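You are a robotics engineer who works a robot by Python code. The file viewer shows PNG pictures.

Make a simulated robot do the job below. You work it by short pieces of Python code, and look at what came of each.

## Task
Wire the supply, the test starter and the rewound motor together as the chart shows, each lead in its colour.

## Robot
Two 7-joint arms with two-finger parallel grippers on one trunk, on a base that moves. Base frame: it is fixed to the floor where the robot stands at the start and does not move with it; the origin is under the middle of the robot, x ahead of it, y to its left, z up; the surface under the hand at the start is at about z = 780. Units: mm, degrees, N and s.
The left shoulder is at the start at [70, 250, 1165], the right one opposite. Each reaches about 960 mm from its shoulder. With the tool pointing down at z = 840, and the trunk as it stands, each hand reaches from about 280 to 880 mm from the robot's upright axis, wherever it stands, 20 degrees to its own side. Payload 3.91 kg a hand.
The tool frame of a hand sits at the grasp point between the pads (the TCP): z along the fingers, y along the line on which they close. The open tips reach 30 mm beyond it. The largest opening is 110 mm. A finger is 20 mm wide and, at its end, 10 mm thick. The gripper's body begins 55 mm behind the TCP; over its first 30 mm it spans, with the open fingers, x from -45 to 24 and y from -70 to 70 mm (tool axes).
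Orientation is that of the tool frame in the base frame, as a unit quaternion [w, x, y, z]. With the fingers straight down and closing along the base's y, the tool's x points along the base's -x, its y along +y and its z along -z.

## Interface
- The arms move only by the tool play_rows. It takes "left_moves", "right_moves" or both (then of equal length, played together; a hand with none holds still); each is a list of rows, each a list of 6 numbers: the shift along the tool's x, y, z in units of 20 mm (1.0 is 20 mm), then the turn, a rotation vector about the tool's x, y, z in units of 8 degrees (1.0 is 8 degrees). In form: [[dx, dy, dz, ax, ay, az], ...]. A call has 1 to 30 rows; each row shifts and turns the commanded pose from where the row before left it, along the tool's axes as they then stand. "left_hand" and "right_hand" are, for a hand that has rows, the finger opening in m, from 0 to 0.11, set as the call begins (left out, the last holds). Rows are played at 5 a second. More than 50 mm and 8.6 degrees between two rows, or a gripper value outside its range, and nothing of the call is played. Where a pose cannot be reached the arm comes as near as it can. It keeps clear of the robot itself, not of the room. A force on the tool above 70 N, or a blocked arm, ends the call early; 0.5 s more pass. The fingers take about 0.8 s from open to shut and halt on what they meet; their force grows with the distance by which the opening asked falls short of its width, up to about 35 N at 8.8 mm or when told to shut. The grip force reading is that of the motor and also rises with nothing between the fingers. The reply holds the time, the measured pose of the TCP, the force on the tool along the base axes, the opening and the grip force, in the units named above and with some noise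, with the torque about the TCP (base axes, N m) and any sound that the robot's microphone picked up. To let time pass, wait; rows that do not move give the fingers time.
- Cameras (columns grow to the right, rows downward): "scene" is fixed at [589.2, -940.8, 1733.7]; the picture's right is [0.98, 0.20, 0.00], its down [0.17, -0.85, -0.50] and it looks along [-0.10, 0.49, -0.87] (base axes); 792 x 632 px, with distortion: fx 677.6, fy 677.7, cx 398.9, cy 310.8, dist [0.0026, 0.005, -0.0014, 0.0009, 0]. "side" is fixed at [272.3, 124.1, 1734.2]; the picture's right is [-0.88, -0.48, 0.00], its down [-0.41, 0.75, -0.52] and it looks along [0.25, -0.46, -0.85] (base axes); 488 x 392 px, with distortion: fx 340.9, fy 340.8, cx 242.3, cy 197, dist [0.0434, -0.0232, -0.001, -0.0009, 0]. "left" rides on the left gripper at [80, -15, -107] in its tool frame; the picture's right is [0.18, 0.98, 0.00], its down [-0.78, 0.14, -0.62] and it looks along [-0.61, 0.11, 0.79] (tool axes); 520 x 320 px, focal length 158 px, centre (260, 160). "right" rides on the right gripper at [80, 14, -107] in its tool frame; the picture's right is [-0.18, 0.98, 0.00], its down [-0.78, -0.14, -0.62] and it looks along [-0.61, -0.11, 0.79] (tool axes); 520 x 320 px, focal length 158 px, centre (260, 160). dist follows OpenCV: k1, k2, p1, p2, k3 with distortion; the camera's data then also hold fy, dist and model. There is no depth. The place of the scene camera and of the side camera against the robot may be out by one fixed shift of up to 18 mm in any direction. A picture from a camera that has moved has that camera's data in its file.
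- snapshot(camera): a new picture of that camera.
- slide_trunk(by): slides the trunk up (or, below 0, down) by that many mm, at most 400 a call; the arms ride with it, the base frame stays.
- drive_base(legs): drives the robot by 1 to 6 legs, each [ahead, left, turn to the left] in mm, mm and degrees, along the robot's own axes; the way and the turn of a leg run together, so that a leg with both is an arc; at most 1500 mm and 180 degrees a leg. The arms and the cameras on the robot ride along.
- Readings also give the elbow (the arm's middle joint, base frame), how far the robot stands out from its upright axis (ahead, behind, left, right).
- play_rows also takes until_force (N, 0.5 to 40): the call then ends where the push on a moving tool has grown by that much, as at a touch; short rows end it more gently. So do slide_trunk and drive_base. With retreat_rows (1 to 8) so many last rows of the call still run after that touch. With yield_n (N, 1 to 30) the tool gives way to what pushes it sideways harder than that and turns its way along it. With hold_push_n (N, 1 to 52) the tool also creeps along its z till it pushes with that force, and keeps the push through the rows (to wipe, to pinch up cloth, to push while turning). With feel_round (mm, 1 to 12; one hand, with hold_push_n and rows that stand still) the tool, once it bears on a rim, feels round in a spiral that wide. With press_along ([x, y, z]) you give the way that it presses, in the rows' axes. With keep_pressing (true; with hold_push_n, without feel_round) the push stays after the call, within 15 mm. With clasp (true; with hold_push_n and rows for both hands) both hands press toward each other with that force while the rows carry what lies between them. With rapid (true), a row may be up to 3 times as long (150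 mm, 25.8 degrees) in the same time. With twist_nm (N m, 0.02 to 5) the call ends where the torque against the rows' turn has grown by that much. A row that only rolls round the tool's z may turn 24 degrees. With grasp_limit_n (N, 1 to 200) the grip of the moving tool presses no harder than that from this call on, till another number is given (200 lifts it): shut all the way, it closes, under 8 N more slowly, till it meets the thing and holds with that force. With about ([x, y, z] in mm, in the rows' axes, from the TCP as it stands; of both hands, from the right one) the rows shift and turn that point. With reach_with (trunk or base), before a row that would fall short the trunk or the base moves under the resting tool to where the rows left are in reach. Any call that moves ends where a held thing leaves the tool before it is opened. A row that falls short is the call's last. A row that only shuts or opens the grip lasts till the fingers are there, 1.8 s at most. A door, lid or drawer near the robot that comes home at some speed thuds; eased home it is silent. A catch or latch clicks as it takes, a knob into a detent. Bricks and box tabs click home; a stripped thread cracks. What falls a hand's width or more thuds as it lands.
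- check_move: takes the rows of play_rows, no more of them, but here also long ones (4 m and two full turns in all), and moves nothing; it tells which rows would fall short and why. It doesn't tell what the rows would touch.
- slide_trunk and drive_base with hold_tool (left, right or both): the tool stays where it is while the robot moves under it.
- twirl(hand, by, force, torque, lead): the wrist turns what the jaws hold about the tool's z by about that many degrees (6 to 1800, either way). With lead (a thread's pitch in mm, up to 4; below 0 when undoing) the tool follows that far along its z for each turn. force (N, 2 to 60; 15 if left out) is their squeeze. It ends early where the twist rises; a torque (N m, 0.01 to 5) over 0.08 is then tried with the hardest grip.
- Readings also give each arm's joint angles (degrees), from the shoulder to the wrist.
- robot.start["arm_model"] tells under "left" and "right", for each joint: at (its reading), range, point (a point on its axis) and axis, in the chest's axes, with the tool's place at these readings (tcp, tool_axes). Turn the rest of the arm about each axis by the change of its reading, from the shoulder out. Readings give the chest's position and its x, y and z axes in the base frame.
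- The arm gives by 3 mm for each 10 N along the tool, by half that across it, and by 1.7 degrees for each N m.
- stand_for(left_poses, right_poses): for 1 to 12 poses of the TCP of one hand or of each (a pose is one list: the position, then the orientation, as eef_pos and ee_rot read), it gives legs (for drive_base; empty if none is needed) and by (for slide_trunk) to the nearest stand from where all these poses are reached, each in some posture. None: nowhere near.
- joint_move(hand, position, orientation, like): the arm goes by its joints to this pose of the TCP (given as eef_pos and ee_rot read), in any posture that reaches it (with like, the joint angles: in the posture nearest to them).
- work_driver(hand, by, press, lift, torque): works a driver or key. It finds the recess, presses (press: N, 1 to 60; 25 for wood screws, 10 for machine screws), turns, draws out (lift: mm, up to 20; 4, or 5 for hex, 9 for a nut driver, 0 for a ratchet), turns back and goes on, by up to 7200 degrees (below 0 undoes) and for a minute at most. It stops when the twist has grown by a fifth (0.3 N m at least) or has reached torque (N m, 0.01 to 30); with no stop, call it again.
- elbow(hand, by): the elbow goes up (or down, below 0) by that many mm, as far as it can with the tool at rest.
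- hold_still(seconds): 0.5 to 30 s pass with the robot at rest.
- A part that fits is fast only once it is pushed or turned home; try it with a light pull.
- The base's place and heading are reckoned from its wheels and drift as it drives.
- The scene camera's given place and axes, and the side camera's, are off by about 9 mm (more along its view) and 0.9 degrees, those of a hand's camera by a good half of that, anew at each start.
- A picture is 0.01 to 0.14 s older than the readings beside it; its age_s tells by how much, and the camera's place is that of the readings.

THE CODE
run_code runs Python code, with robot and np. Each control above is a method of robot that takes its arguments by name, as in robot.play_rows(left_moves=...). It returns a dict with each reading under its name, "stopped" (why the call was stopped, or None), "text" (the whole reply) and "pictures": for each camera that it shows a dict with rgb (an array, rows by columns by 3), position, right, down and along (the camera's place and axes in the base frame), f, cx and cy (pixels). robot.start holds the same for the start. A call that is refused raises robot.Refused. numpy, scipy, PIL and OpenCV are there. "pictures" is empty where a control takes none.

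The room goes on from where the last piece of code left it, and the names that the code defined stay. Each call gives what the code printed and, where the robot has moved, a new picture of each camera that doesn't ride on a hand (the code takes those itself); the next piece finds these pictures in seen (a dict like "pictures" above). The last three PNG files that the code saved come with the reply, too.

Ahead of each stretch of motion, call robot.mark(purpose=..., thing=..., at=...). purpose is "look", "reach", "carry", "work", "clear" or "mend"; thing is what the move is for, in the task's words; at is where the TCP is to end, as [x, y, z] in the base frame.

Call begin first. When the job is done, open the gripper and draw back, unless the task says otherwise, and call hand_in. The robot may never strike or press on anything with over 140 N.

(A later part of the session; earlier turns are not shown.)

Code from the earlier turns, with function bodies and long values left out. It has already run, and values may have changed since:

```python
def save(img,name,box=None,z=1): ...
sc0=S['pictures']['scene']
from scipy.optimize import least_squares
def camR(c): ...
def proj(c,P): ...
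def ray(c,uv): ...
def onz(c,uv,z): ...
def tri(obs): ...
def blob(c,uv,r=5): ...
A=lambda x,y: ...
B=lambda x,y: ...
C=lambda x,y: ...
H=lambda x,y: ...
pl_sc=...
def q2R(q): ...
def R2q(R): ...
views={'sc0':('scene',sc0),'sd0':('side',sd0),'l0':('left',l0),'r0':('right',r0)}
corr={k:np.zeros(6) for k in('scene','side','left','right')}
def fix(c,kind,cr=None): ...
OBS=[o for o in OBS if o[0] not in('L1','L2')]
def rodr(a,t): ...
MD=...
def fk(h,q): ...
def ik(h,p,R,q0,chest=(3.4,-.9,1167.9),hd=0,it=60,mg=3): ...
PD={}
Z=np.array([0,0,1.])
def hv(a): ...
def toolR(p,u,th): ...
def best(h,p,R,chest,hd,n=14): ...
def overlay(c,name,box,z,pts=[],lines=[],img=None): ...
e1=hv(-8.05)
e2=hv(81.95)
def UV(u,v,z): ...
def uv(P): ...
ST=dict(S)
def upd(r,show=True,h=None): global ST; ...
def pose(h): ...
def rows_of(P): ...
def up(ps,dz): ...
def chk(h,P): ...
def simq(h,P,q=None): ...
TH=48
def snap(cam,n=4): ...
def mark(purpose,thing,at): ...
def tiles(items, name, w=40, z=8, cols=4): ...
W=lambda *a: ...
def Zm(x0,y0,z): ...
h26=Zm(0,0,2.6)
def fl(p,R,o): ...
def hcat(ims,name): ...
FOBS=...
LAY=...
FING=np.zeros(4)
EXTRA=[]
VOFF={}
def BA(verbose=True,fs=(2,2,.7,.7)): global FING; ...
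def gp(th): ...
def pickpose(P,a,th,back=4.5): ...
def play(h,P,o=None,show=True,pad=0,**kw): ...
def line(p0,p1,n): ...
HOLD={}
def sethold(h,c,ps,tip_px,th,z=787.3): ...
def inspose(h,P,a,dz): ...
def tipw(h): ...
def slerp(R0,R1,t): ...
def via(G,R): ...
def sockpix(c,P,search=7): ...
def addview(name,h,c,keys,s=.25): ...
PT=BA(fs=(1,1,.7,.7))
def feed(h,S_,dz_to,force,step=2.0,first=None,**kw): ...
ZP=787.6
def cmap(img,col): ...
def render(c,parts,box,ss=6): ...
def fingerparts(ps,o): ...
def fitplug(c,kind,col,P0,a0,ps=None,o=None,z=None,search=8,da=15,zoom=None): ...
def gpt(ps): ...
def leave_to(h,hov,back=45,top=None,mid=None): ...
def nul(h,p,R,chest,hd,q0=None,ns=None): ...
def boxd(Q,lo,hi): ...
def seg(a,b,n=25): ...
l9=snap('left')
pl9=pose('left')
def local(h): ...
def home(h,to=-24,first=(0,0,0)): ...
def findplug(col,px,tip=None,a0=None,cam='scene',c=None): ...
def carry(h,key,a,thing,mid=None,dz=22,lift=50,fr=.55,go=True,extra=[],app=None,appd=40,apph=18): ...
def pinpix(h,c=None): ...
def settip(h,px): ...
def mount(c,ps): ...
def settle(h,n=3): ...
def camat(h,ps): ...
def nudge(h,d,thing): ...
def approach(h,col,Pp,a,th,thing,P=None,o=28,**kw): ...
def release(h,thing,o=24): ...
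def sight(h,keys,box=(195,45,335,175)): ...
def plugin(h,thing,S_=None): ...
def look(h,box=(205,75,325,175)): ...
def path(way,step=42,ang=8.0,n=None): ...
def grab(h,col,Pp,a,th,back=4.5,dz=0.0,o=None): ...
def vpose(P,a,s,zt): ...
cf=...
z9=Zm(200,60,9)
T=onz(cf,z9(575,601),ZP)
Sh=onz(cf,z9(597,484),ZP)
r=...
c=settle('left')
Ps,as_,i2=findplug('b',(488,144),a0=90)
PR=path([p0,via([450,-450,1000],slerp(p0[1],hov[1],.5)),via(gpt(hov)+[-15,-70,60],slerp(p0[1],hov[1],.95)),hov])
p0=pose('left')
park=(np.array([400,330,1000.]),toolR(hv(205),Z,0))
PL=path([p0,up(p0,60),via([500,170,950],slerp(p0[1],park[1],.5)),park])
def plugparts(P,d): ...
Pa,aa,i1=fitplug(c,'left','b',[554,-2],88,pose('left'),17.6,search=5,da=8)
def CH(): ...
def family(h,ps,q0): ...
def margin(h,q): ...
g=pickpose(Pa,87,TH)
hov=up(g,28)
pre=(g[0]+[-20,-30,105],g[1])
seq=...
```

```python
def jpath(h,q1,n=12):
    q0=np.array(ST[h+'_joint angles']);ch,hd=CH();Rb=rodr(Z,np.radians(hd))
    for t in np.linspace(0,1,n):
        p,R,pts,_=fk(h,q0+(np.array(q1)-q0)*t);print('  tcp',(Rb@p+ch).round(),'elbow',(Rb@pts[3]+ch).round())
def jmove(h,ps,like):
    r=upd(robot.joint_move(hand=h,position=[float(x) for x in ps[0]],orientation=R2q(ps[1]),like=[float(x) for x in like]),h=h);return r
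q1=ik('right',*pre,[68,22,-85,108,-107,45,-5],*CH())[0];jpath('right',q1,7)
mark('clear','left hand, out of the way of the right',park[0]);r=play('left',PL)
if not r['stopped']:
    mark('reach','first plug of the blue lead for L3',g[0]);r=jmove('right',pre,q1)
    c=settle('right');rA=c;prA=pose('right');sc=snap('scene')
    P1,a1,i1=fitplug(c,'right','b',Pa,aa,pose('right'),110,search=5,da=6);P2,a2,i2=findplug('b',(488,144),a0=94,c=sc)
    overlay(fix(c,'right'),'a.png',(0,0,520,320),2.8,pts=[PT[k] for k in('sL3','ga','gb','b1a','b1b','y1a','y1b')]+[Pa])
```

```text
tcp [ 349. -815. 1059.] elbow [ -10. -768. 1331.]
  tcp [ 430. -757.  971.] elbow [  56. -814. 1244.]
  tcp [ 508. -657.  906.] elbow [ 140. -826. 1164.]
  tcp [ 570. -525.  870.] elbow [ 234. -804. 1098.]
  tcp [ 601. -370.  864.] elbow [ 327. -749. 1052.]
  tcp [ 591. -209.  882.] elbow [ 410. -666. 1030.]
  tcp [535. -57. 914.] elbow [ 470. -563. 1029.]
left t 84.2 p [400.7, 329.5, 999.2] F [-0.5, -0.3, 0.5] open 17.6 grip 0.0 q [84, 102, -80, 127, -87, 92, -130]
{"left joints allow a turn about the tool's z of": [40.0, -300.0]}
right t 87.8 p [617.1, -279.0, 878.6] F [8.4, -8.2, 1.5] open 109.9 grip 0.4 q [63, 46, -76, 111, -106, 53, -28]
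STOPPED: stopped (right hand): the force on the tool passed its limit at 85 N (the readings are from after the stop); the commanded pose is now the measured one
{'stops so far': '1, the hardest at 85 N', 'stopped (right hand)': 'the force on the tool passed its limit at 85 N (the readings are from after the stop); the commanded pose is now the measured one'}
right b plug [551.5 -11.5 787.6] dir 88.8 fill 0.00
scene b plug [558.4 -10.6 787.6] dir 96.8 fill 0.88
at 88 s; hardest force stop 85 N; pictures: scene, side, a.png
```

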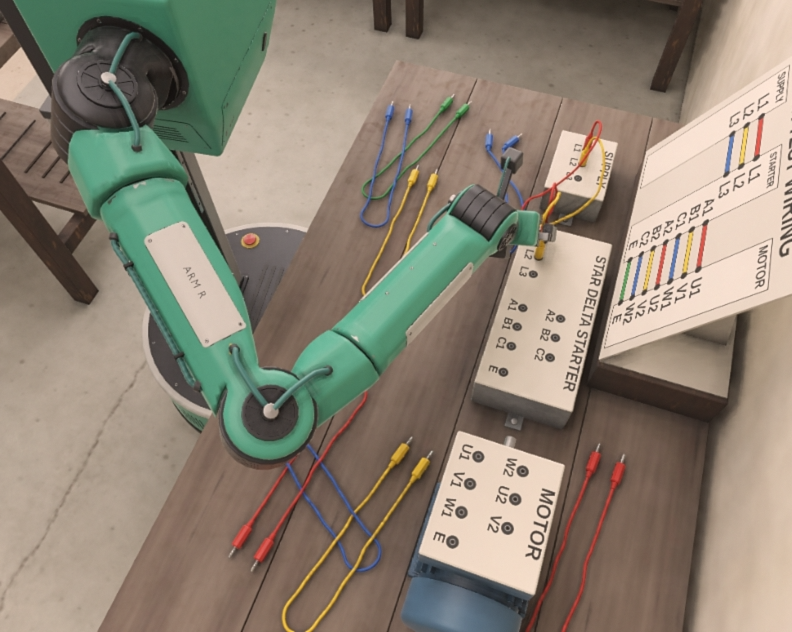

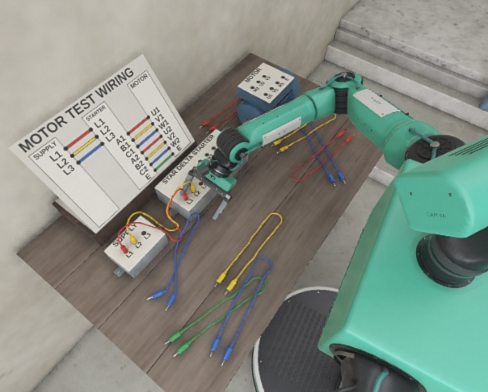

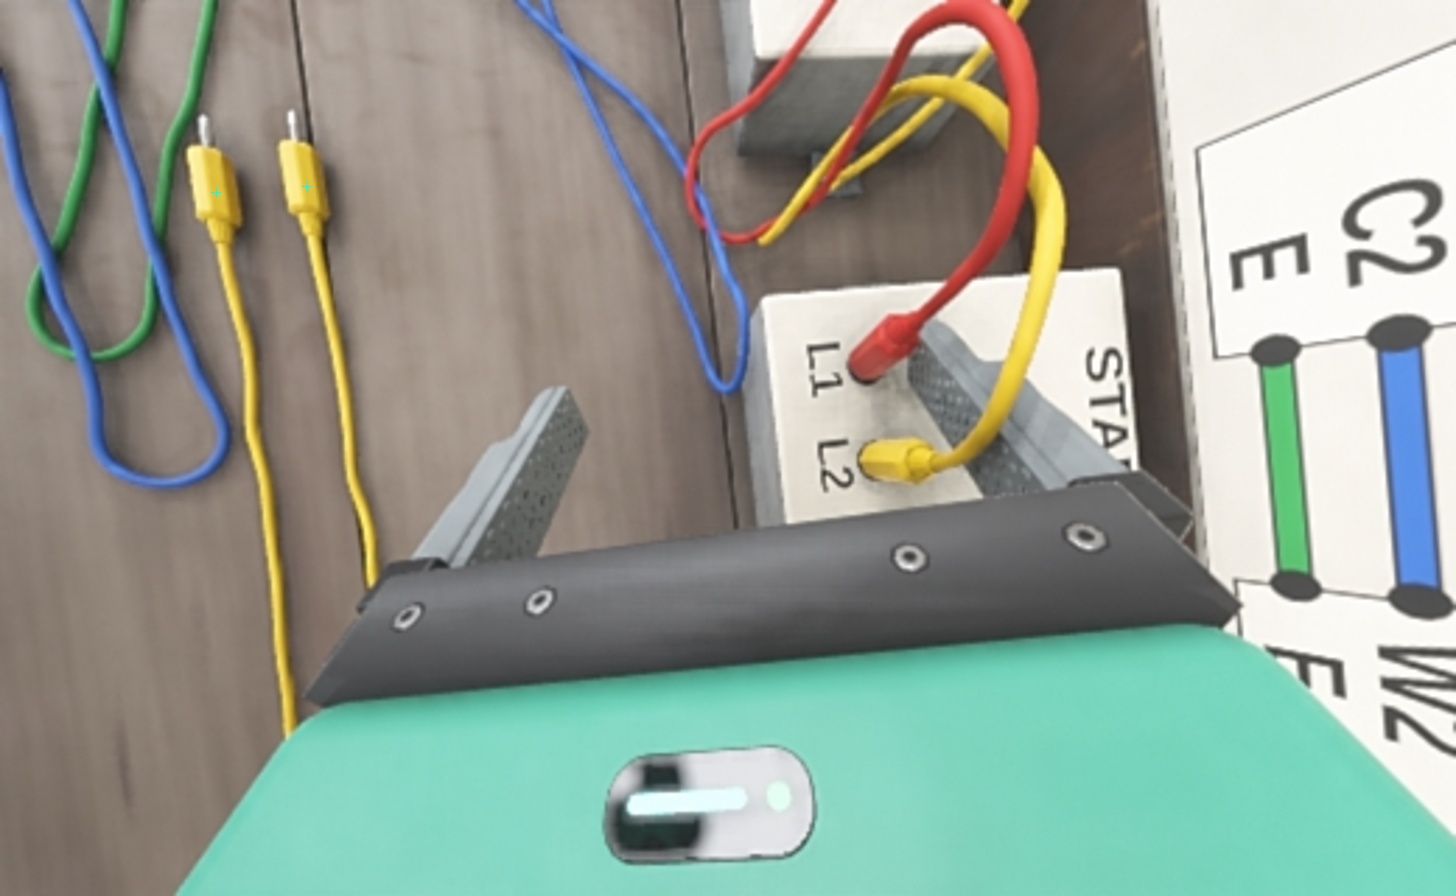

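```python
p,R=pose('right');print(R.round(2).tolist())
for nm,q in(('inner A',[-10,55,30]),('inner B',[10,55,30]),('inner mid',[0,55,0]),('inner root',[0,55,-45]),('other tip',[0,-55,30]),('body lo',[-25,60,-50]),('box',[-50,0,-65])):print(nm,p+R@q,uv(p+R@q))
print('L1',PT['L1'],uv(PT['L1']),'L2',PT['L2'],uv(PT['L2']))
save(c,'a.png',(260,80,420,200),8);save(sc,'b.png',(490,170,600,290),8);save(snap('side'),'c.png',(150,150,250,240),10)
```

```text
[[-0.05, 0.97, 0.23], [0.82, -0.09, 0.57], [0.57, 0.22, -0.79]]
inner A [ 679.4 -273.5  861.8] [ 711.  -175.6  861.8]
inner B [ 678.4 -257.1  873.3] [ 707.7 -159.6  873.3]
inner mid [ 672.1 -282.3  891.3] [ 705.  -185.4  891.3]
inner root [ 661.8 -307.8  926.9] [ 698.4 -212.1  926.9]
other tip [ 572.  -255.3  843.8] [ 602.1 -172.7  843.8]
body lo [ 666.8 -331.6  917.6] [ 706.6 -234.9  917.6]
box [ 606.3 -355.1  902.2] [ 650.  -266.7  902.2]
L1 [ 671.6 -268.5  850.1] [ 702.5 -171.8  850.1] L2 [ 666.7 -302.1  850.1] [ 702.4 -205.8  850.1]
at 88 s; pictures: a.png, b.png, c.png
```

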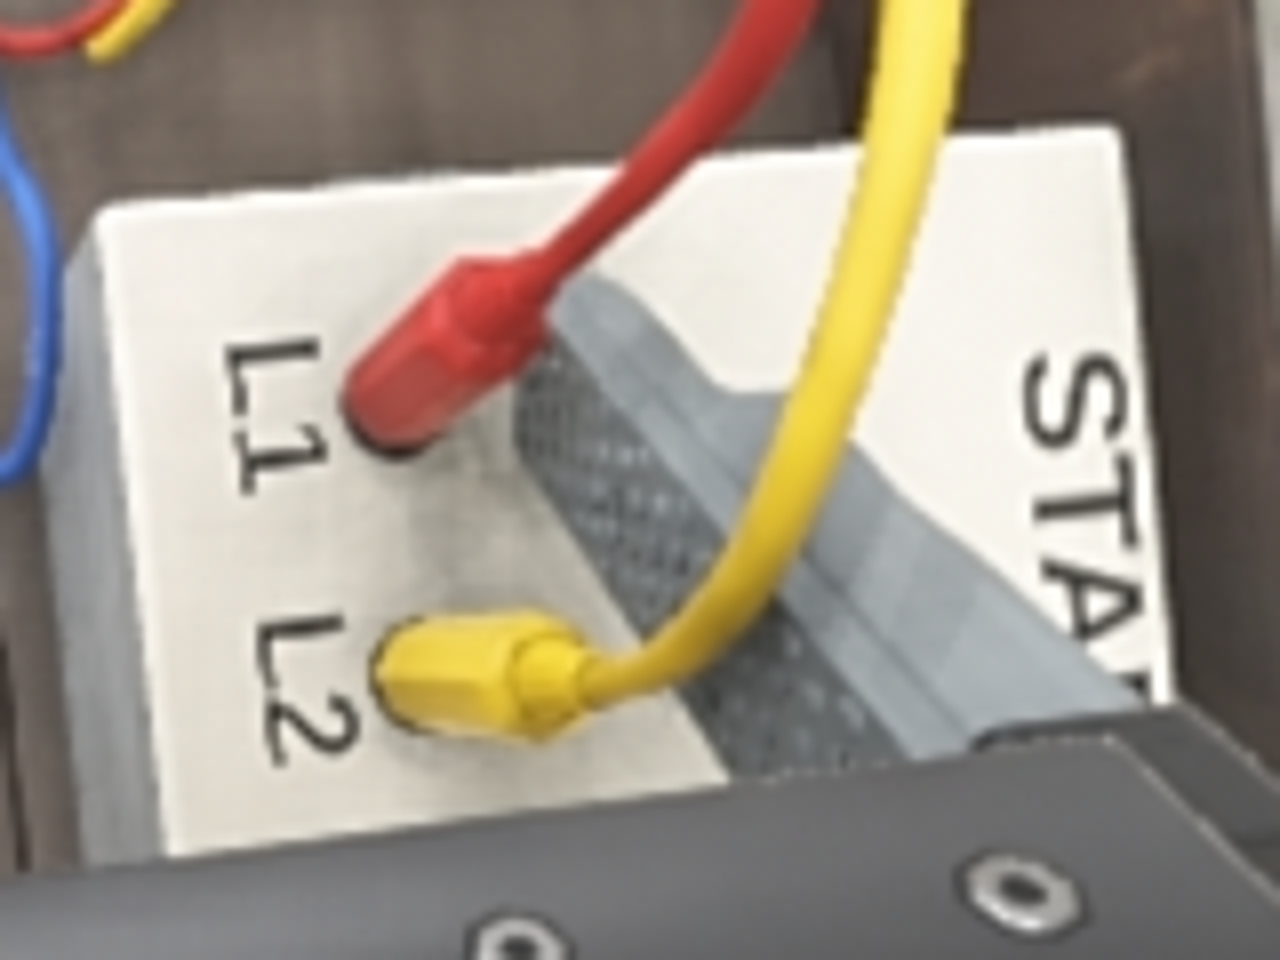

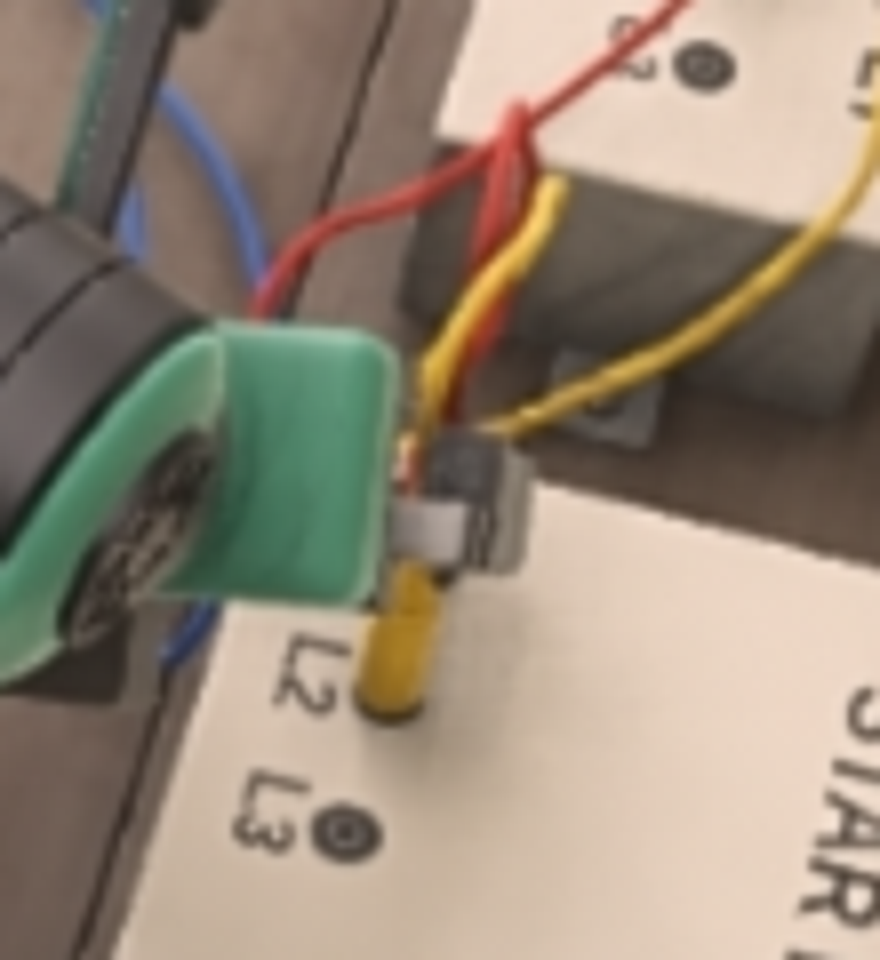

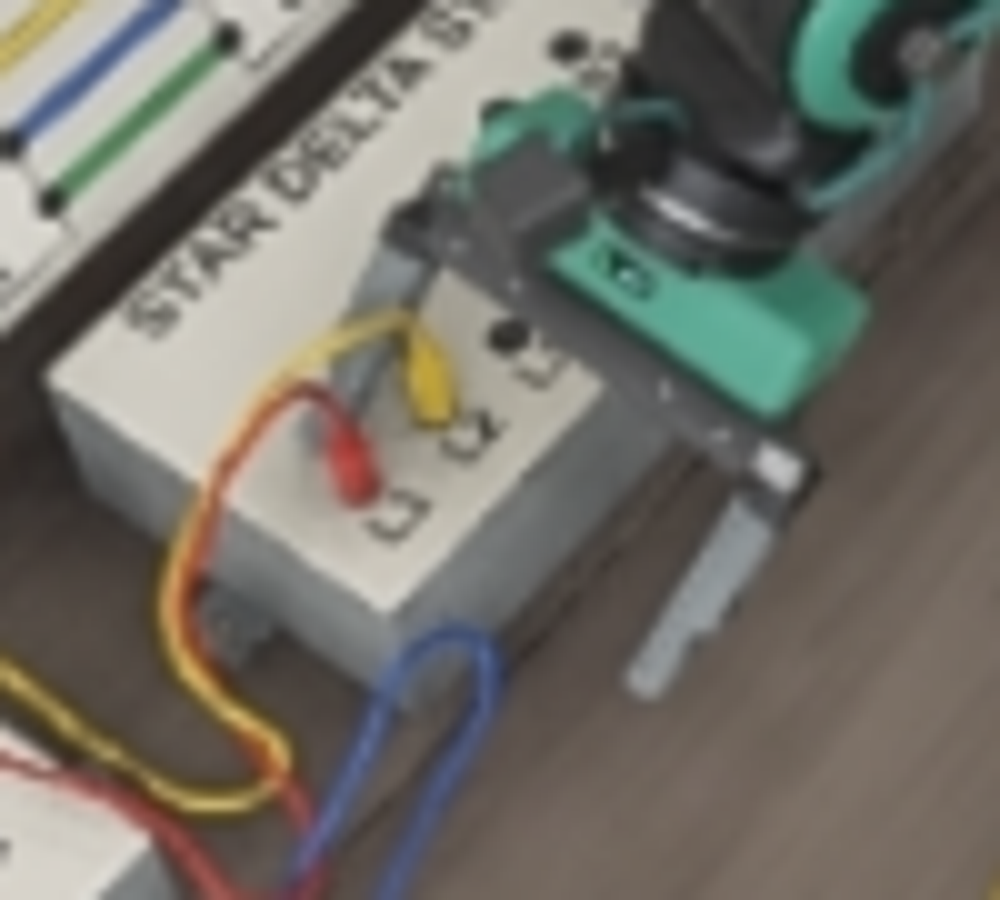

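```python
p0=pose('right');a1=(p0[0]+[9,-6,4],p0[1]);a2=(a1[0]+[4,-52,98],p0[1])
mark('mend','right finger, off the plugs at starter L1 and L2',a2[0])
r=play('right',path([p0,a1,a2],step=20))
c=settle('right');save(c,'a.png',z=2.6);rB=c;prB=pose('right')
```

```text
right t 91.0 p [628.8, -336.7, 978.0] F [-0.3, -0.3, 0.3] open 109.9 grip 0.0 q [70, 53, -70, 111, -90, 62, -38]
{"right joints allow a turn about the tool's z of": [210.0, -130.0], 'stops so far': '1, the hardest at 85 N'}
at 91 s; pictures: scene, side, a.png
```

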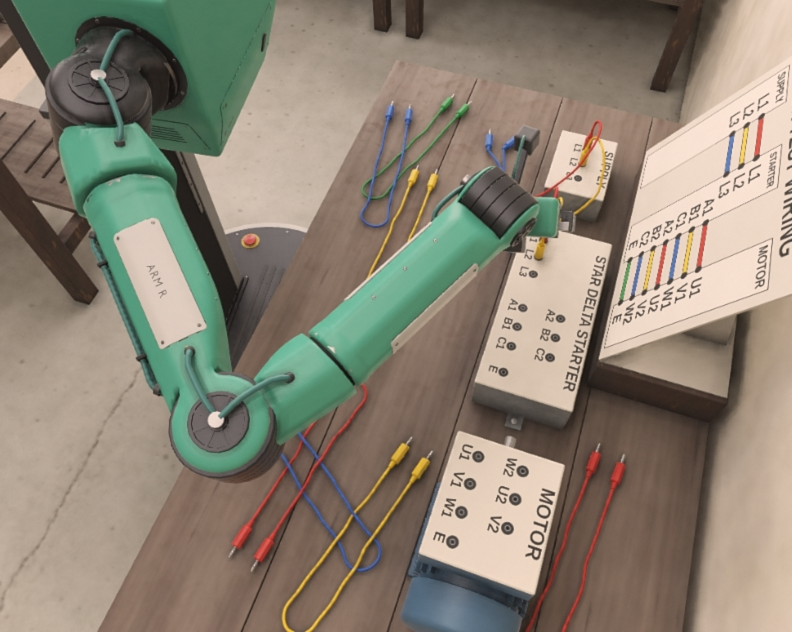

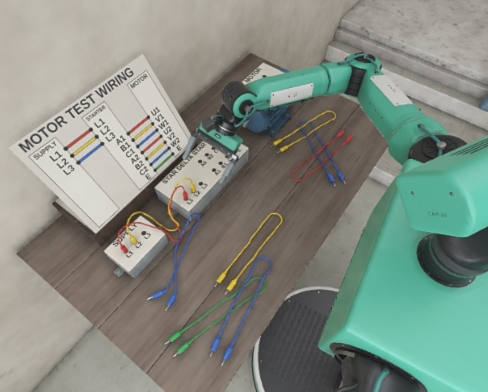

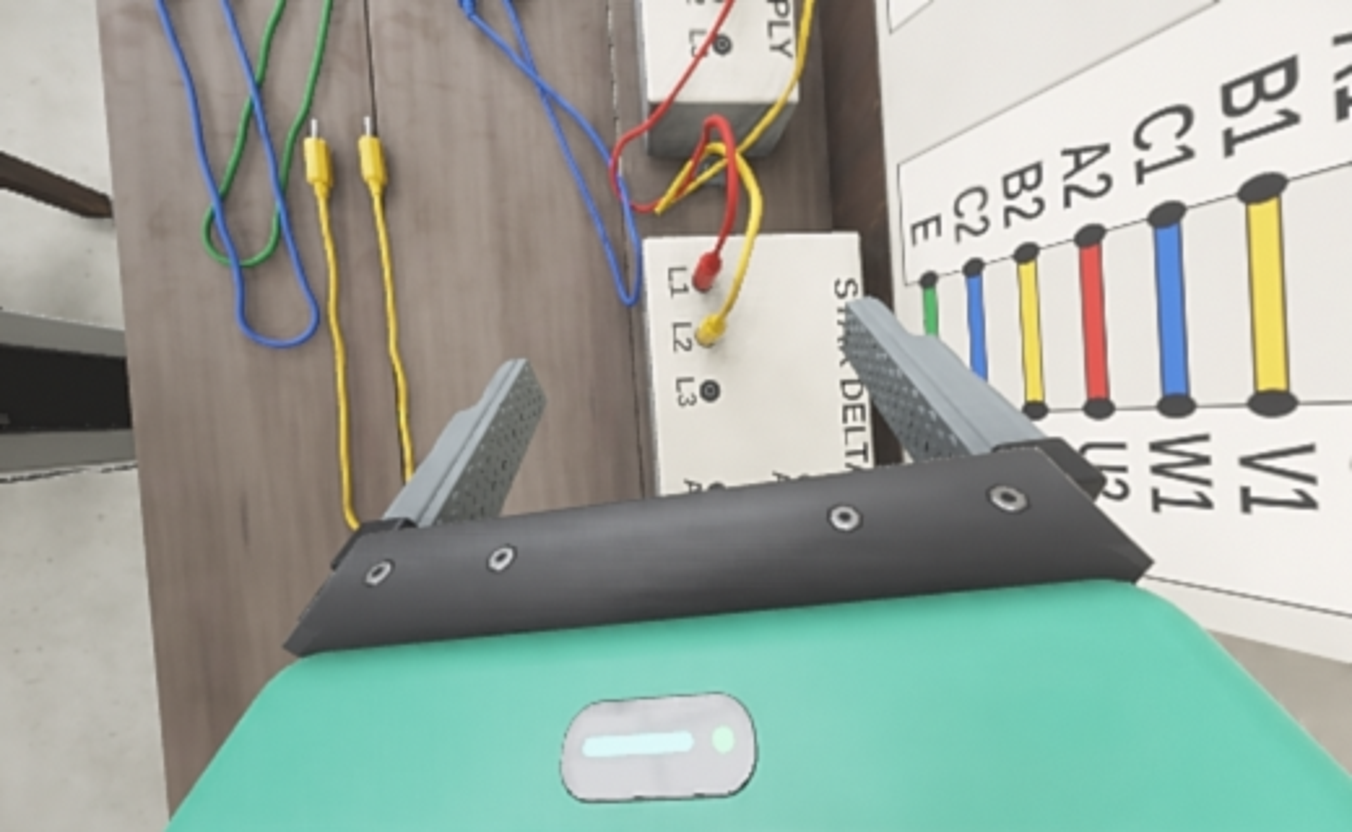

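```python
sc=snap('scene');sf=fix(sc,'scene')
for k in('sL3','L3','E','C2','U1','mE'):print(k,sockpix(sf,PT[k],3)[0]-sockpix(fix(sc0,'scene'),PT[k],3)[0],end='; ')
print()
OLD={'l0','l1','l2','l5','r0','r1'};DR=np.zeros(3)
def drifted(c,D):
    Rz=rodr(Z,np.radians(D[2]));d=dict(c);o=np.array([50,-178,0]);d['position']=Rz@(c['position']-o)+o+[D[0],D[1],0]
    for k in('right','down','along'):d[k]=Rz@c[k]
    return d
def BA(verbose=True,fs=(1,1,.7,.7)):
    global FING,DR
    names=sorted({o[0] for o in OBS});kinds=list(corr)
    P0=[PT[n] if n in PT else tri([(fix(views[v][1],views[v][0]),uv_) for k,v,uv_,s in OBS if k==n])[0] for n in names]
    ix={n:i for i,n in enumerate(names)};vn=[v for v in views if views[v][0] in('left','right')];nv=len(vn)
    byv={v:[o for o in OBS if o[1]==v] for v in views};n0=31
    groups=[[n for n in g if n in ix] for g in([k for k in pl_sc]+[k+'T' for k in pl_sc],*LAY.values())]
    def res(x,det=False):
        cr={k:x[6*i:6*i+6] for i,k in enumerate(kinds)};F=x[24:28];Dd=x[28:31];V=x[n0:n0+6*nv].reshape(-1,6);P=x[n0+6*nv:].reshape(-1,3);r=[];D={};cs={}
        for v,oo in byv.items():
            c=cs[v]=fix(views[v][1],views[v][0],cr)
            if not oo: continue
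            if v in OLD:c=drifted(c,Dd)
            if v in vn: c=fix(c,0,{0:V[vn.index(v)]})
            e=proj(c,P[[ix[o[0]] for o in oo]])-np.array([o[2] for o in oo]);D[v]=e
            r.append((e/np.array([o[3] for o in oo])[:,None]).ravel())
        e=np.array([proj(cs[v] if v[0]=='s' else fix(camat(views[v][0],(p,R)),views[v][0],cr),p+R@np.array([F[0]+sx*(10+F[2]),s*(o/2+F[3]),30+F[1]])+(np.r_[Dd[:2],0] if v=='sc0' else 0))[0]-u for v,(p,R),s,sx,o,u in FOBS]);D['fing']=e;r.append(e.ravel()/.7)
        r.append(F/fs);r.append(Dd/[3,3,.3]);r.append((V/[.8,.8,.8,.1,.1,.1]).ravel())
        for k in kinds: r.append(cr[k]/(np.r_[10,10,14,.6,.6,.6] if k in('scene','side') else np.r_[3,3,6,.35,.35,.35]))
        for g in groups:
            z=P[[ix[n] for n in g],2];r.append((z-z.mean())/0.3)
        for n,ax,val,s in EXTRA: r.append([(P[ix[n],ax]-val)/s])
        for L in LAY.values():
            ks=list(L);Q=P[[ix[n] for n in ks]]
            for i in range(len(ks)-1): r.append([(np.linalg.norm(Q[i]-Q[i+1])-np.linalg.norm(np.subtract(L[ks[i]],L[ks[i+1]])))/(.1 if np.linalg.norm(np.subtract(L[ks[i]],L[ks[i+1]]))==34 else .6)])
        return D if det else np.concatenate(r)
    s=least_squares(res,np.r_[np.concatenate([corr[k] for k in kinds]),FING,DR,np.concatenate([VOFF.get(v,np.zeros(6)) for v in vn]),np.ravel(P0)],loss='soft_l1',f_scale=2,max_nfev=12)
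    for i,k in enumerate(kinds): corr[k]=s.x[6*i:6*i+6]
    FING=s.x[24:28];DR=s.x[28:31]
    for i,v in enumerate(vn): VOFF[v]=s.x[n0+6*i:n0+6+6*i]
    out={n:s.x[n0+6*nv:].reshape(-1,3)[i] for n,i in ix.items()}
    if verbose:
        for k in kinds: print(k,np.round(corr[k],2).tolist())
        print('finger',FING,'drift',np.round(DR,2).tolist(),'cost',round(s.cost,1),' '.join('%s:%.2f/%.1f'%(v,np.sqrt((e**2).mean()),abs(e).max()) for v,e in res(s.x,True).items()))
    return out
addview('rB','right',rB,['L3','sL3']);views['rA']=('right',rA);views['l9']=('left',l9)
def addplug(name,k,ps,o):
    h,c=views[name];P,a_,_=fitplug(c,h,k[0],PT[k],PD[k],ps,o,search=5,da=5);OBS.append((k,name,proj(fix(c,h),P)[0],.5))
for k in('y1a','y1b'): addplug('rB',k,prB,110);addplug('rA',k,prA,110)
for k in('b3a','b3b','b1a','b1b','ga'): addplug('l9',k,pl9,28)
PT=BA()
for k in('sL3','L3','A1','U1','y1a'):print(k,PT[k],end='; ')
cf=fix(rB,'right');sf=fix(sc,'scene')
CHP=[uv(tri([(sf,u),(cf,h26(*w))])[0]) for u,w in(((629.5,259.5),(928,279)),((691.3,229.3),(1262,186)),((683.3,274.8),(1271,403)))];print(CHP)
```

```text
sL3 [0. 0.]; L3 [0. 0.]; E [0. 0.]; C2 [ 0. -0.]; U1 [-0. -0.]; mE [0. 0.]; 
L3 [272.5 149.9] shift [-0.9 -2.9] contrast 119 r 6.6 sd 0.13
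sL3 [277.2  16.7] shift [-1.2 -1.2] contrast 80 r 6.5 sd 0.09
right y plug [ 437.1 -121.9  787.6] dir 79.5 fill 0.75
right y plug [ 435.5 -119.3  787.6] dir 79.9 fill 0.78
right y plug [ 471.8 -125.9  787.6] dir 83.4 fill 0.77
right y plug [ 470.4 -123.4  787.6] dir 82.7 fill 0.78
left b plug [ 293.7 -616.3  787.6] dir 134.8 fill 0.98
left b plug [ 319.7 -592.1  787.6] dir 136.4 fill 0.98
left b plug [359.1  29.9 787.6] dir 89.9 fill 0.88
left b plug [396.5  27.7 787.6] dir 94.6 fill 0.89
left g plug [462.4  73.2 787.6] dir 69.1 fill 0.81
scene [-5.65, 8.05, 10.06, -0.6, 0.57, -0.53]
side [1.49, 1.62, 12.33, 0.09, -0.22, -0.02]
left [-1.42, 3.07, 4.79, 0.17, -0.53, -0.21]
right [-1.23, 3.33, 10.39, -0.29, 0.67, -0.68]
finger [ 0.4 -1.3 -0.7  0.6] drift [-0.43, -0.81, 0.11] cost 60.3 sc0:0.32/1.3 sd0:0.21/0.8 l0:0.37/1.4 r0:0.46/1.1 l1:0.20/0.4 r1:0.32/0.6 sd1:0.09/0.2 l5:0.04/0.1 l2:0.09/0.1 rB:0.46/0.9 rA:0.07/0.1 l9:0.21/0.5 fing:0.42/1.2
sL3 [ 718.1 -119.1  840.8]; L3 [ 661.6 -335.   849.9]; A1 [ 652.3 -398.7  849.9]; U1 [ 614.2 -675.5  954.3]; y1a [ 434.8 -119.8  787.6]; [array([ 835.5, -179.9,  869.6]), array([ 892.2, -180.8,  969.7]), array([ 891.6, -261.1,  969.9])]
at 91 s; pictures: none, as the robot has not moved
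```

```python
def gridbox(lo,hi,st=7):
    ax=[np.linspace(l,h_,max(2,int(np.ceil((h_-l)/st))+1)) for l,h_ in zip(lo,hi)];G=np.array(np.meshgrid(*ax)).reshape(3,-1).T
    return G[((np.abs(G-lo)<1e-6)|(np.abs(G-hi)<1e-6)).any(1)]
def handpts(h,o):
    sy=1 if h=='right' else -1
    tips_=np.vstack([gridbox(np.array([-10,min(s*o/2,s*(o/2+10)),8.]),np.array([10,max(s*o/2,s*(o/2+10)),30.]),4) for s in(1,-1)])
    fing=np.vstack([gridbox(np.array([-11,min(s*o/2,s*(o/2+19)),-46.]),np.array([11,max(s*o/2,s*(o/2+19)),8.]),5) for s in(1,-1)])
    body=np.vstack([gridbox(np.array([-26,-68,-92.]),np.array([26,68,-46.])),gridbox(np.array([-52,-24,-120.]),np.array([-26,24,-58.])),gridbox(np.array([-38,-42,-150.]),np.array([38,42,-92.]),10)])
    cam=np.vstack([gridbox(np.array([66,sy*15-24,-142.]),np.array([113,sy*15+24,-95.])),gridbox(np.array([30,sy*8-14,-142.]),np.array([70,sy*8+14,-125.]),10)])
    return {'tips':tips_,'fingers':fing,'body':body,'camera':cam}
SEATED={'sL1','sL2','L1','L2'}
def obstacles():
    s,a,m=uv(PT['sL2']),uv(PT['A1']),uv(PT['U1'])
    O={'bench':([300,-930,700],[1010,240,781.]),'supply':([s[0]-50,s[1]-72,780],[s[0]+50,s[1]+72,s[2]]),'starter':([a[0]-35,a[1]-141,780],[a[0]+104,a[1]+159,a[2]]),
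    'motor':([m[0]-33,m[1]-126,780],[m[0]+98,m[1]+25,m[2]]),'motor body':([m[0]-36,m[1]-190,780],[m[0]+101,m[1]+32,925]),'motor foot':([m[0]-44,m[1]-110,780],[m[0]+110,m[1]+10,792]),'shaft':([m[0]+22,m[1],835],[m[0]+44,m[1]+82,865]),'chart base':([822,-368,780],[1010,150,850]),'wall':([1000,-1200,700],[1100,500,1600])}
    for k in SEATED: q=uv(PT[k]);O['plug '+k]=([q[0]-7,q[1]-7,q[2]],[q[0]+7,q[1]+7,q[2]+29]);O['neck '+k]=([q[0]-4,q[1]-4,q[2]],[q[0]+4,q[1]+4,q[2]+42])
    return O
def sdist(q,lo,hi):
    d=np.maximum(np.array(lo)-q,q-np.array(hi));return np.linalg.norm(np.maximum(d,0),axis=1)+np.minimum(d.max(1),0)
def clearance(h,P,o,skip=(),pin=None,verbose=True,q0=None):
    HP=handpts(h,o)
    if pin is not None:
        th=np.radians(HOLD[h]['th']);HP['plug']=HOLD[h]['tip']-np.linspace(0,45,10)[:,None]*[np.cos(th),0,np.sin(th)]
    O=obstacles();res={};D=[P[0]]
    for a_,b_ in zip(P[:-1],P[1:]): D+=line(a_,b_,3)[1:]
    sims=simq(h,P,q0)
    def upd_(part,Q,rad,i):
        q=np.c_[Q@e1,Q@e2,Q[:,2]];ds={k:sdist(q,*b).min()-rad for k,b in O.items() if k.split()[-1] not in skip}
        m=q[:,1]>-365-rad
        if m.any(): ds['chart']=((835+.565*(q[m,2]-870)-q[m,0])*.87).min()-rad
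        for k,d in ds.items():
            if d<res.get((part,k),(1e9,))[0]:res[(part,k)]=(d,i)
    for i,(p,R) in enumerate(D):
        for part,Q in HP.items(): upd_(part,Q@R.T+p,0,i/3)
    for i,(q,e,pts) in enumerate(sims):
        upd_('forearm',seg(pts[3],pts[5]),44,i);upd_('elbow',seg(pts[1],pts[3]),62,i)
    lim={'tips':-1.5,'fingers':1.5,'body':8,'camera':8,'forearm':10,'elbow':25,'plug':1}
    bad=[(k,v) for k,v in res.items() if v[0]<(lim[k[0]] if k[1]=='bench' or k[0]!='tips' else 1)]
    near=sorted(res.items(),key=lambda kv:kv[1][0]-lim[kv[0][0]])[:5]
    if verbose or bad: print('clear' if not bad else 'NOT CLEAR','; '.join('%s/%s %.0f@%.0f'%(*k,*v) for k,v in near),'| elbow z min %.0f'%min(s[2][3,2] for s in sims),'margin %.0f'%min(margin(h,s[0]) for s in sims),'min j6 %.0f'%min(s[0][5] for s in sims),'end',sims[-1][0].round().astype(int).tolist())
    return not bad
def reachable(h,Q):
    Q=Q if len(Q)<=31 else Q[::2]+Q[-1:]
    r=robot.check_move(**{h+'_moves':rows_of(Q)});ok='every row' in r['text']
    if not ok: print(r['text'][:500])
    return ok
def approach(h,col,Pp,a,th,thing,P=None,o=28,skip=(),go=True,**kw):
    g=pickpose(Pp,a,th);hov=up(g,28)
    if P is None:P=leave_to(h,hov,**kw)
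    ok=clearance(h,P+[g],o,skip) and reachable(h,P+[g]);print(len(P)-1,'rows')
    if not(ok and go): return None,None
    mark('reach',thing,g[0])
    for i in range(0,len(P)-1,30):
        r=play(h,P[i:i+31],o=o)
        if r['stopped']:return None,None
    c=settle(h);HOLD[h]['pk']=(c,pose(h));Ph,ah,im=fitplug(c,h,col,Pp,a,pose(h),ST[h+'_opening'],search=5,da=6);im.save('a.png');save(c,'b.png',z=2)
    print('hand minus scene',Ph-Pp,ah-a,'drift',c['drift'],'aim err',pose(h)[0]-hov[0]);return Ph,ah
def carry(h,key,a,thing,mid=None,dz=20,lift=50,fr=.55,go=True,extra=[],app=None,appd=45,apph=16):
    p0=pose(h);G0=gpt(p0);hv1=inspose(h,PT[key],a,dz);G1=gpt(hv1);d=(G0-G1)*[1,1,0];d/=np.linalg.norm(d)
    M=np.array(mid,float) if mid is not None else np.r_[(G0*.55+G1*.45)[:2],max(G1[2]+5,G0[2]+110)]
    da=hv(a if app is None else app)
    way=[p0,via(G0-d*8+Z*lift,slerp(p0[1],hv1[1],.04)),via(M,slerp(p0[1],hv1[1],fr))]+[via(G,slerp(p0[1],hv1[1],f)) for G,f in extra]+[via(G1+da*appd+Z*apph,slerp(p0[1],hv1[1],.97)),hv1]
    P=path(way);end=inspose(h,PT[key],a,-15.5)
    ok=clearance(h,P,12,pin=1) and clearance(h,P+[end],12,verbose=False) and reachable(h,P+[end]);print(len(P)-1,'rows')
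    if not(ok and go): return False
    mark('carry',thing,end[0]);HOLD[h].update(key=key,a=a)
    for i in range(0,len(P)-1,30):
        r=play(h,P[i:i+31])
        if r['stopped']:return False
    return True
Pa=np.array([557,-7,ZP]);g=pickpose(Pa,89,TH);hov=up(g,28);p0=pose('right')
P=path([p0,via([560,-230,955],slerp(p0[1],hov[1],.5)),via(gpt(hov)+[-8,-45,55],slerp(p0[1],hov[1],.95)),hov])
Ph,ah=approach('right','b',Pa,89,TH,'first plug of the blue lead for L3',P=P)
```

```text
clear tips/bench 1@14; fingers/bench 15@14; body/bench 29@14; body/supply 46@14; tips/neck L2 64@1 | elbow z min 949 margin 24 min j6 44 end [56, 16, -82, 94, -108, 44, -20]
13 rows
right t 93.9 p [554.3, -28.7, 837.2] F [-0.4, 0.0, 0.2] open 27.7 grip 0.0 q [58, 17, -81, 97, -108, 46, -16]
{"right joints allow a turn about the tool's z of": [210.0, -160.0], 'stops so far': '1, the hardest at 85 N'}
right b plug [558.3  -5.4 787.6] dir 94.5 fill 0.99
hand minus scene [1.3 1.6 0. ] 5.515301777245284 drift [1.7 2.4 0.8] aim err [-0.7  0.8  0.6]
at 94 s; pictures: scene, side, a.png, b.png
```

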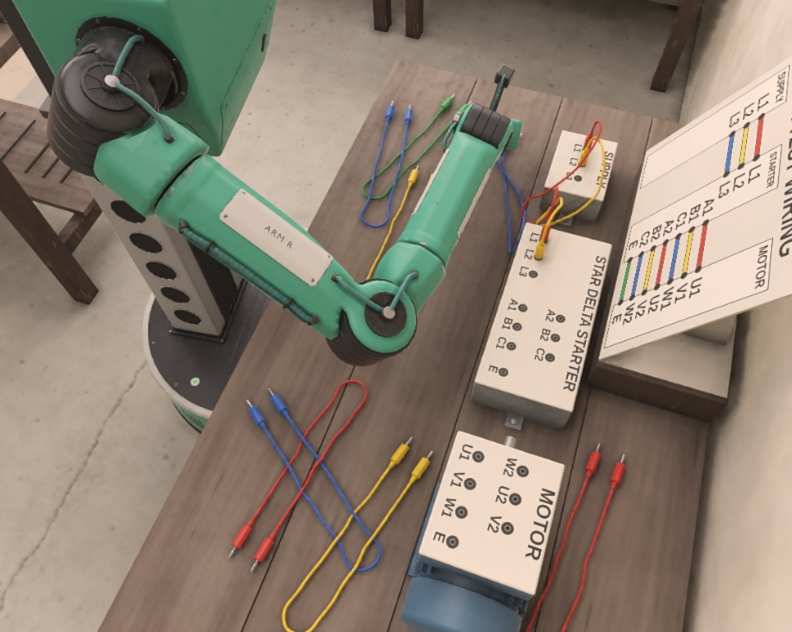

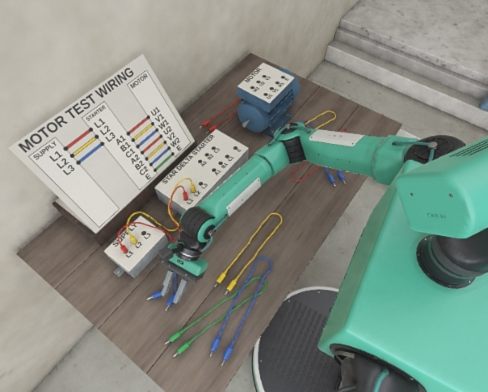

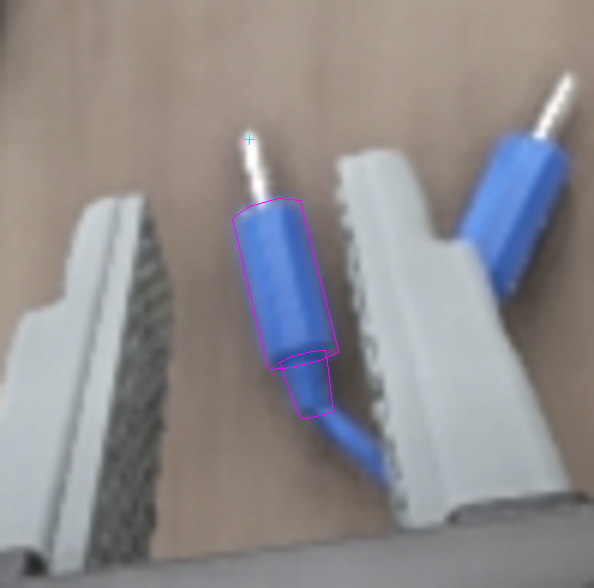

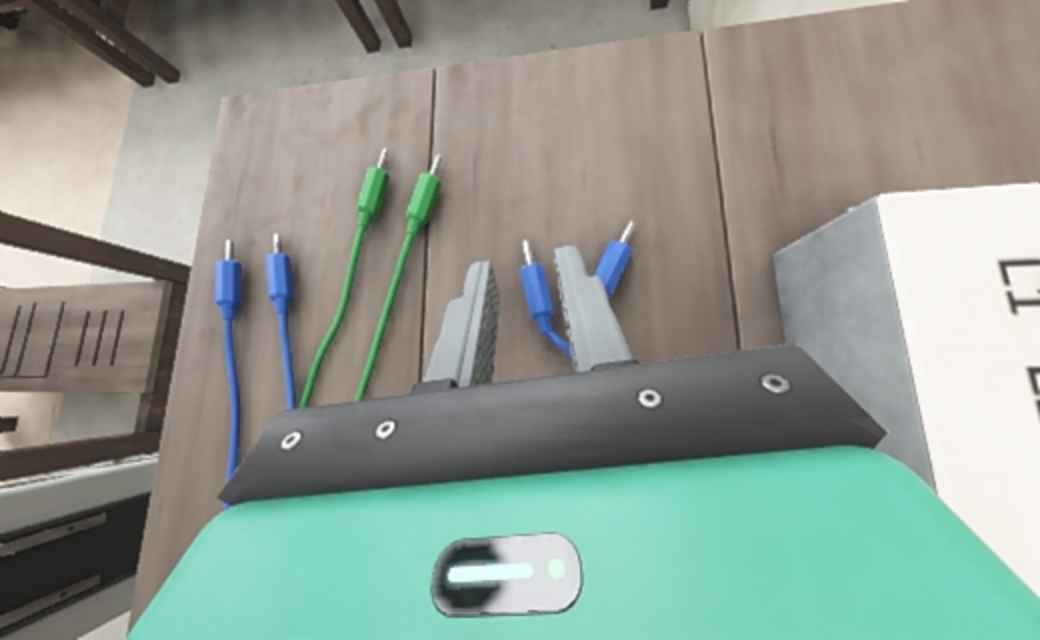

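```python
c,ps=HOLD['right']['pk'];views['rC']=('right',c)
for k in('ga','gb','b1a','b1b'): addplug('rC',k,ps,28)
FOBS+=[('rC',ps,-1,1,27.7,Zm(0,0,2)(490,262)),('rC',ps,1,1,27.7,Zm(0,0,2)(556,249))]
PT=BA()
Ph,ah,_=fitplug(c,'right','b',Ph,ah,ps,27.7,search=3,da=3)
if grab('right','b',Ph,92,TH,dz=.2):
    if carry('right','sL3',188,'blue lead to supply L3',mid=[590,-85,905],fr=.6,dz=20,apph=26): sight('right',['sL3'])
```

```text
right g plug [464.2  77.9 787.6] dir 69.0 fill 0.92
right g plug [497.3  65.2 787.6] dir 65.2 fill 0.94
right b plug [359.7  36.1 787.6] dir 90.7 fill 0.96
right b plug [397.   33.1 787.6] dir 94.5 fill 0.96
scene [-4.17, 5.72, 9.72, -0.52, 0.62, -0.38]
side [2.52, 3.28, 11.42, 0.07, -0.11, 0.1]
left [-1.42, 2.93, 4.76, 0.12, -0.56, -0.14]
right [-1.2, 3.06, 10.18, -0.33, 0.69, -0.59]
finger [ 0.5 -0.9 -0.7  0.8] drift [-0.26, 0.08, 0.2] cost 59.3 sc0:0.32/1.3 sd0:0.22/0.8 l0:0.38/1.5 r0:0.48/1.1 l1:0.21/0.5 r1:0.33/0.6 sd1:0.09/0.2 l5:0.04/0.1 l2:0.10/0.1 rB:0.37/0.7 rA:0.06/0.1 l9:0.20/0.4 rC:0.19/0.4 fing:0.44/1.2
right b plug [558.3  -4.9 787.6] dir 94.4 fill 0.99
F [-0.1, 0.2, -0.3]
open 11.2 F [-0.07, -0.05, 0.36] aim err [-0.3 -0.4  1.4] drift [2.2 0.8 0.1]
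right b plug [557.3  -5.2 787.6] dir 91.0 fill 0.99
tip in tool [16.3 -0.2 53.2] dir off -0.9628343882627206
clear tips/bench 3@0; plug/bench 7@0; fingers/bench 16@0; tips/neck sL2 17@20; plug/supply 20@20 | elbow z min 950 margin 30 min j6 45 end [93, 10, -110, 96, -134, 66, -86]
20 rows
right t 100.3 p [694.1, -121.0, 910.3] F [-0.3, -0.2, -0.5] open 11.2 grip 35.2 q [93, 10, -111, 96, -134, 67, -85]
{"right joints allow a turn about the tool's z of": [290.0, -110.0], 'stops so far': '1, the hardest at 85 N'}
sL3 shift [ 1.4 -0.4] contrast 97 r 6.8 sd 0.14
pin px [260.5 102. ] tip in tool [22.2  2.  59.8] cost 43.8
tip-socket [0.2 3.6 8.9] drift [ 1.   2.8 -1.5]
at 100 s; pictures: scene, side, c.png, a.png, b.png
```

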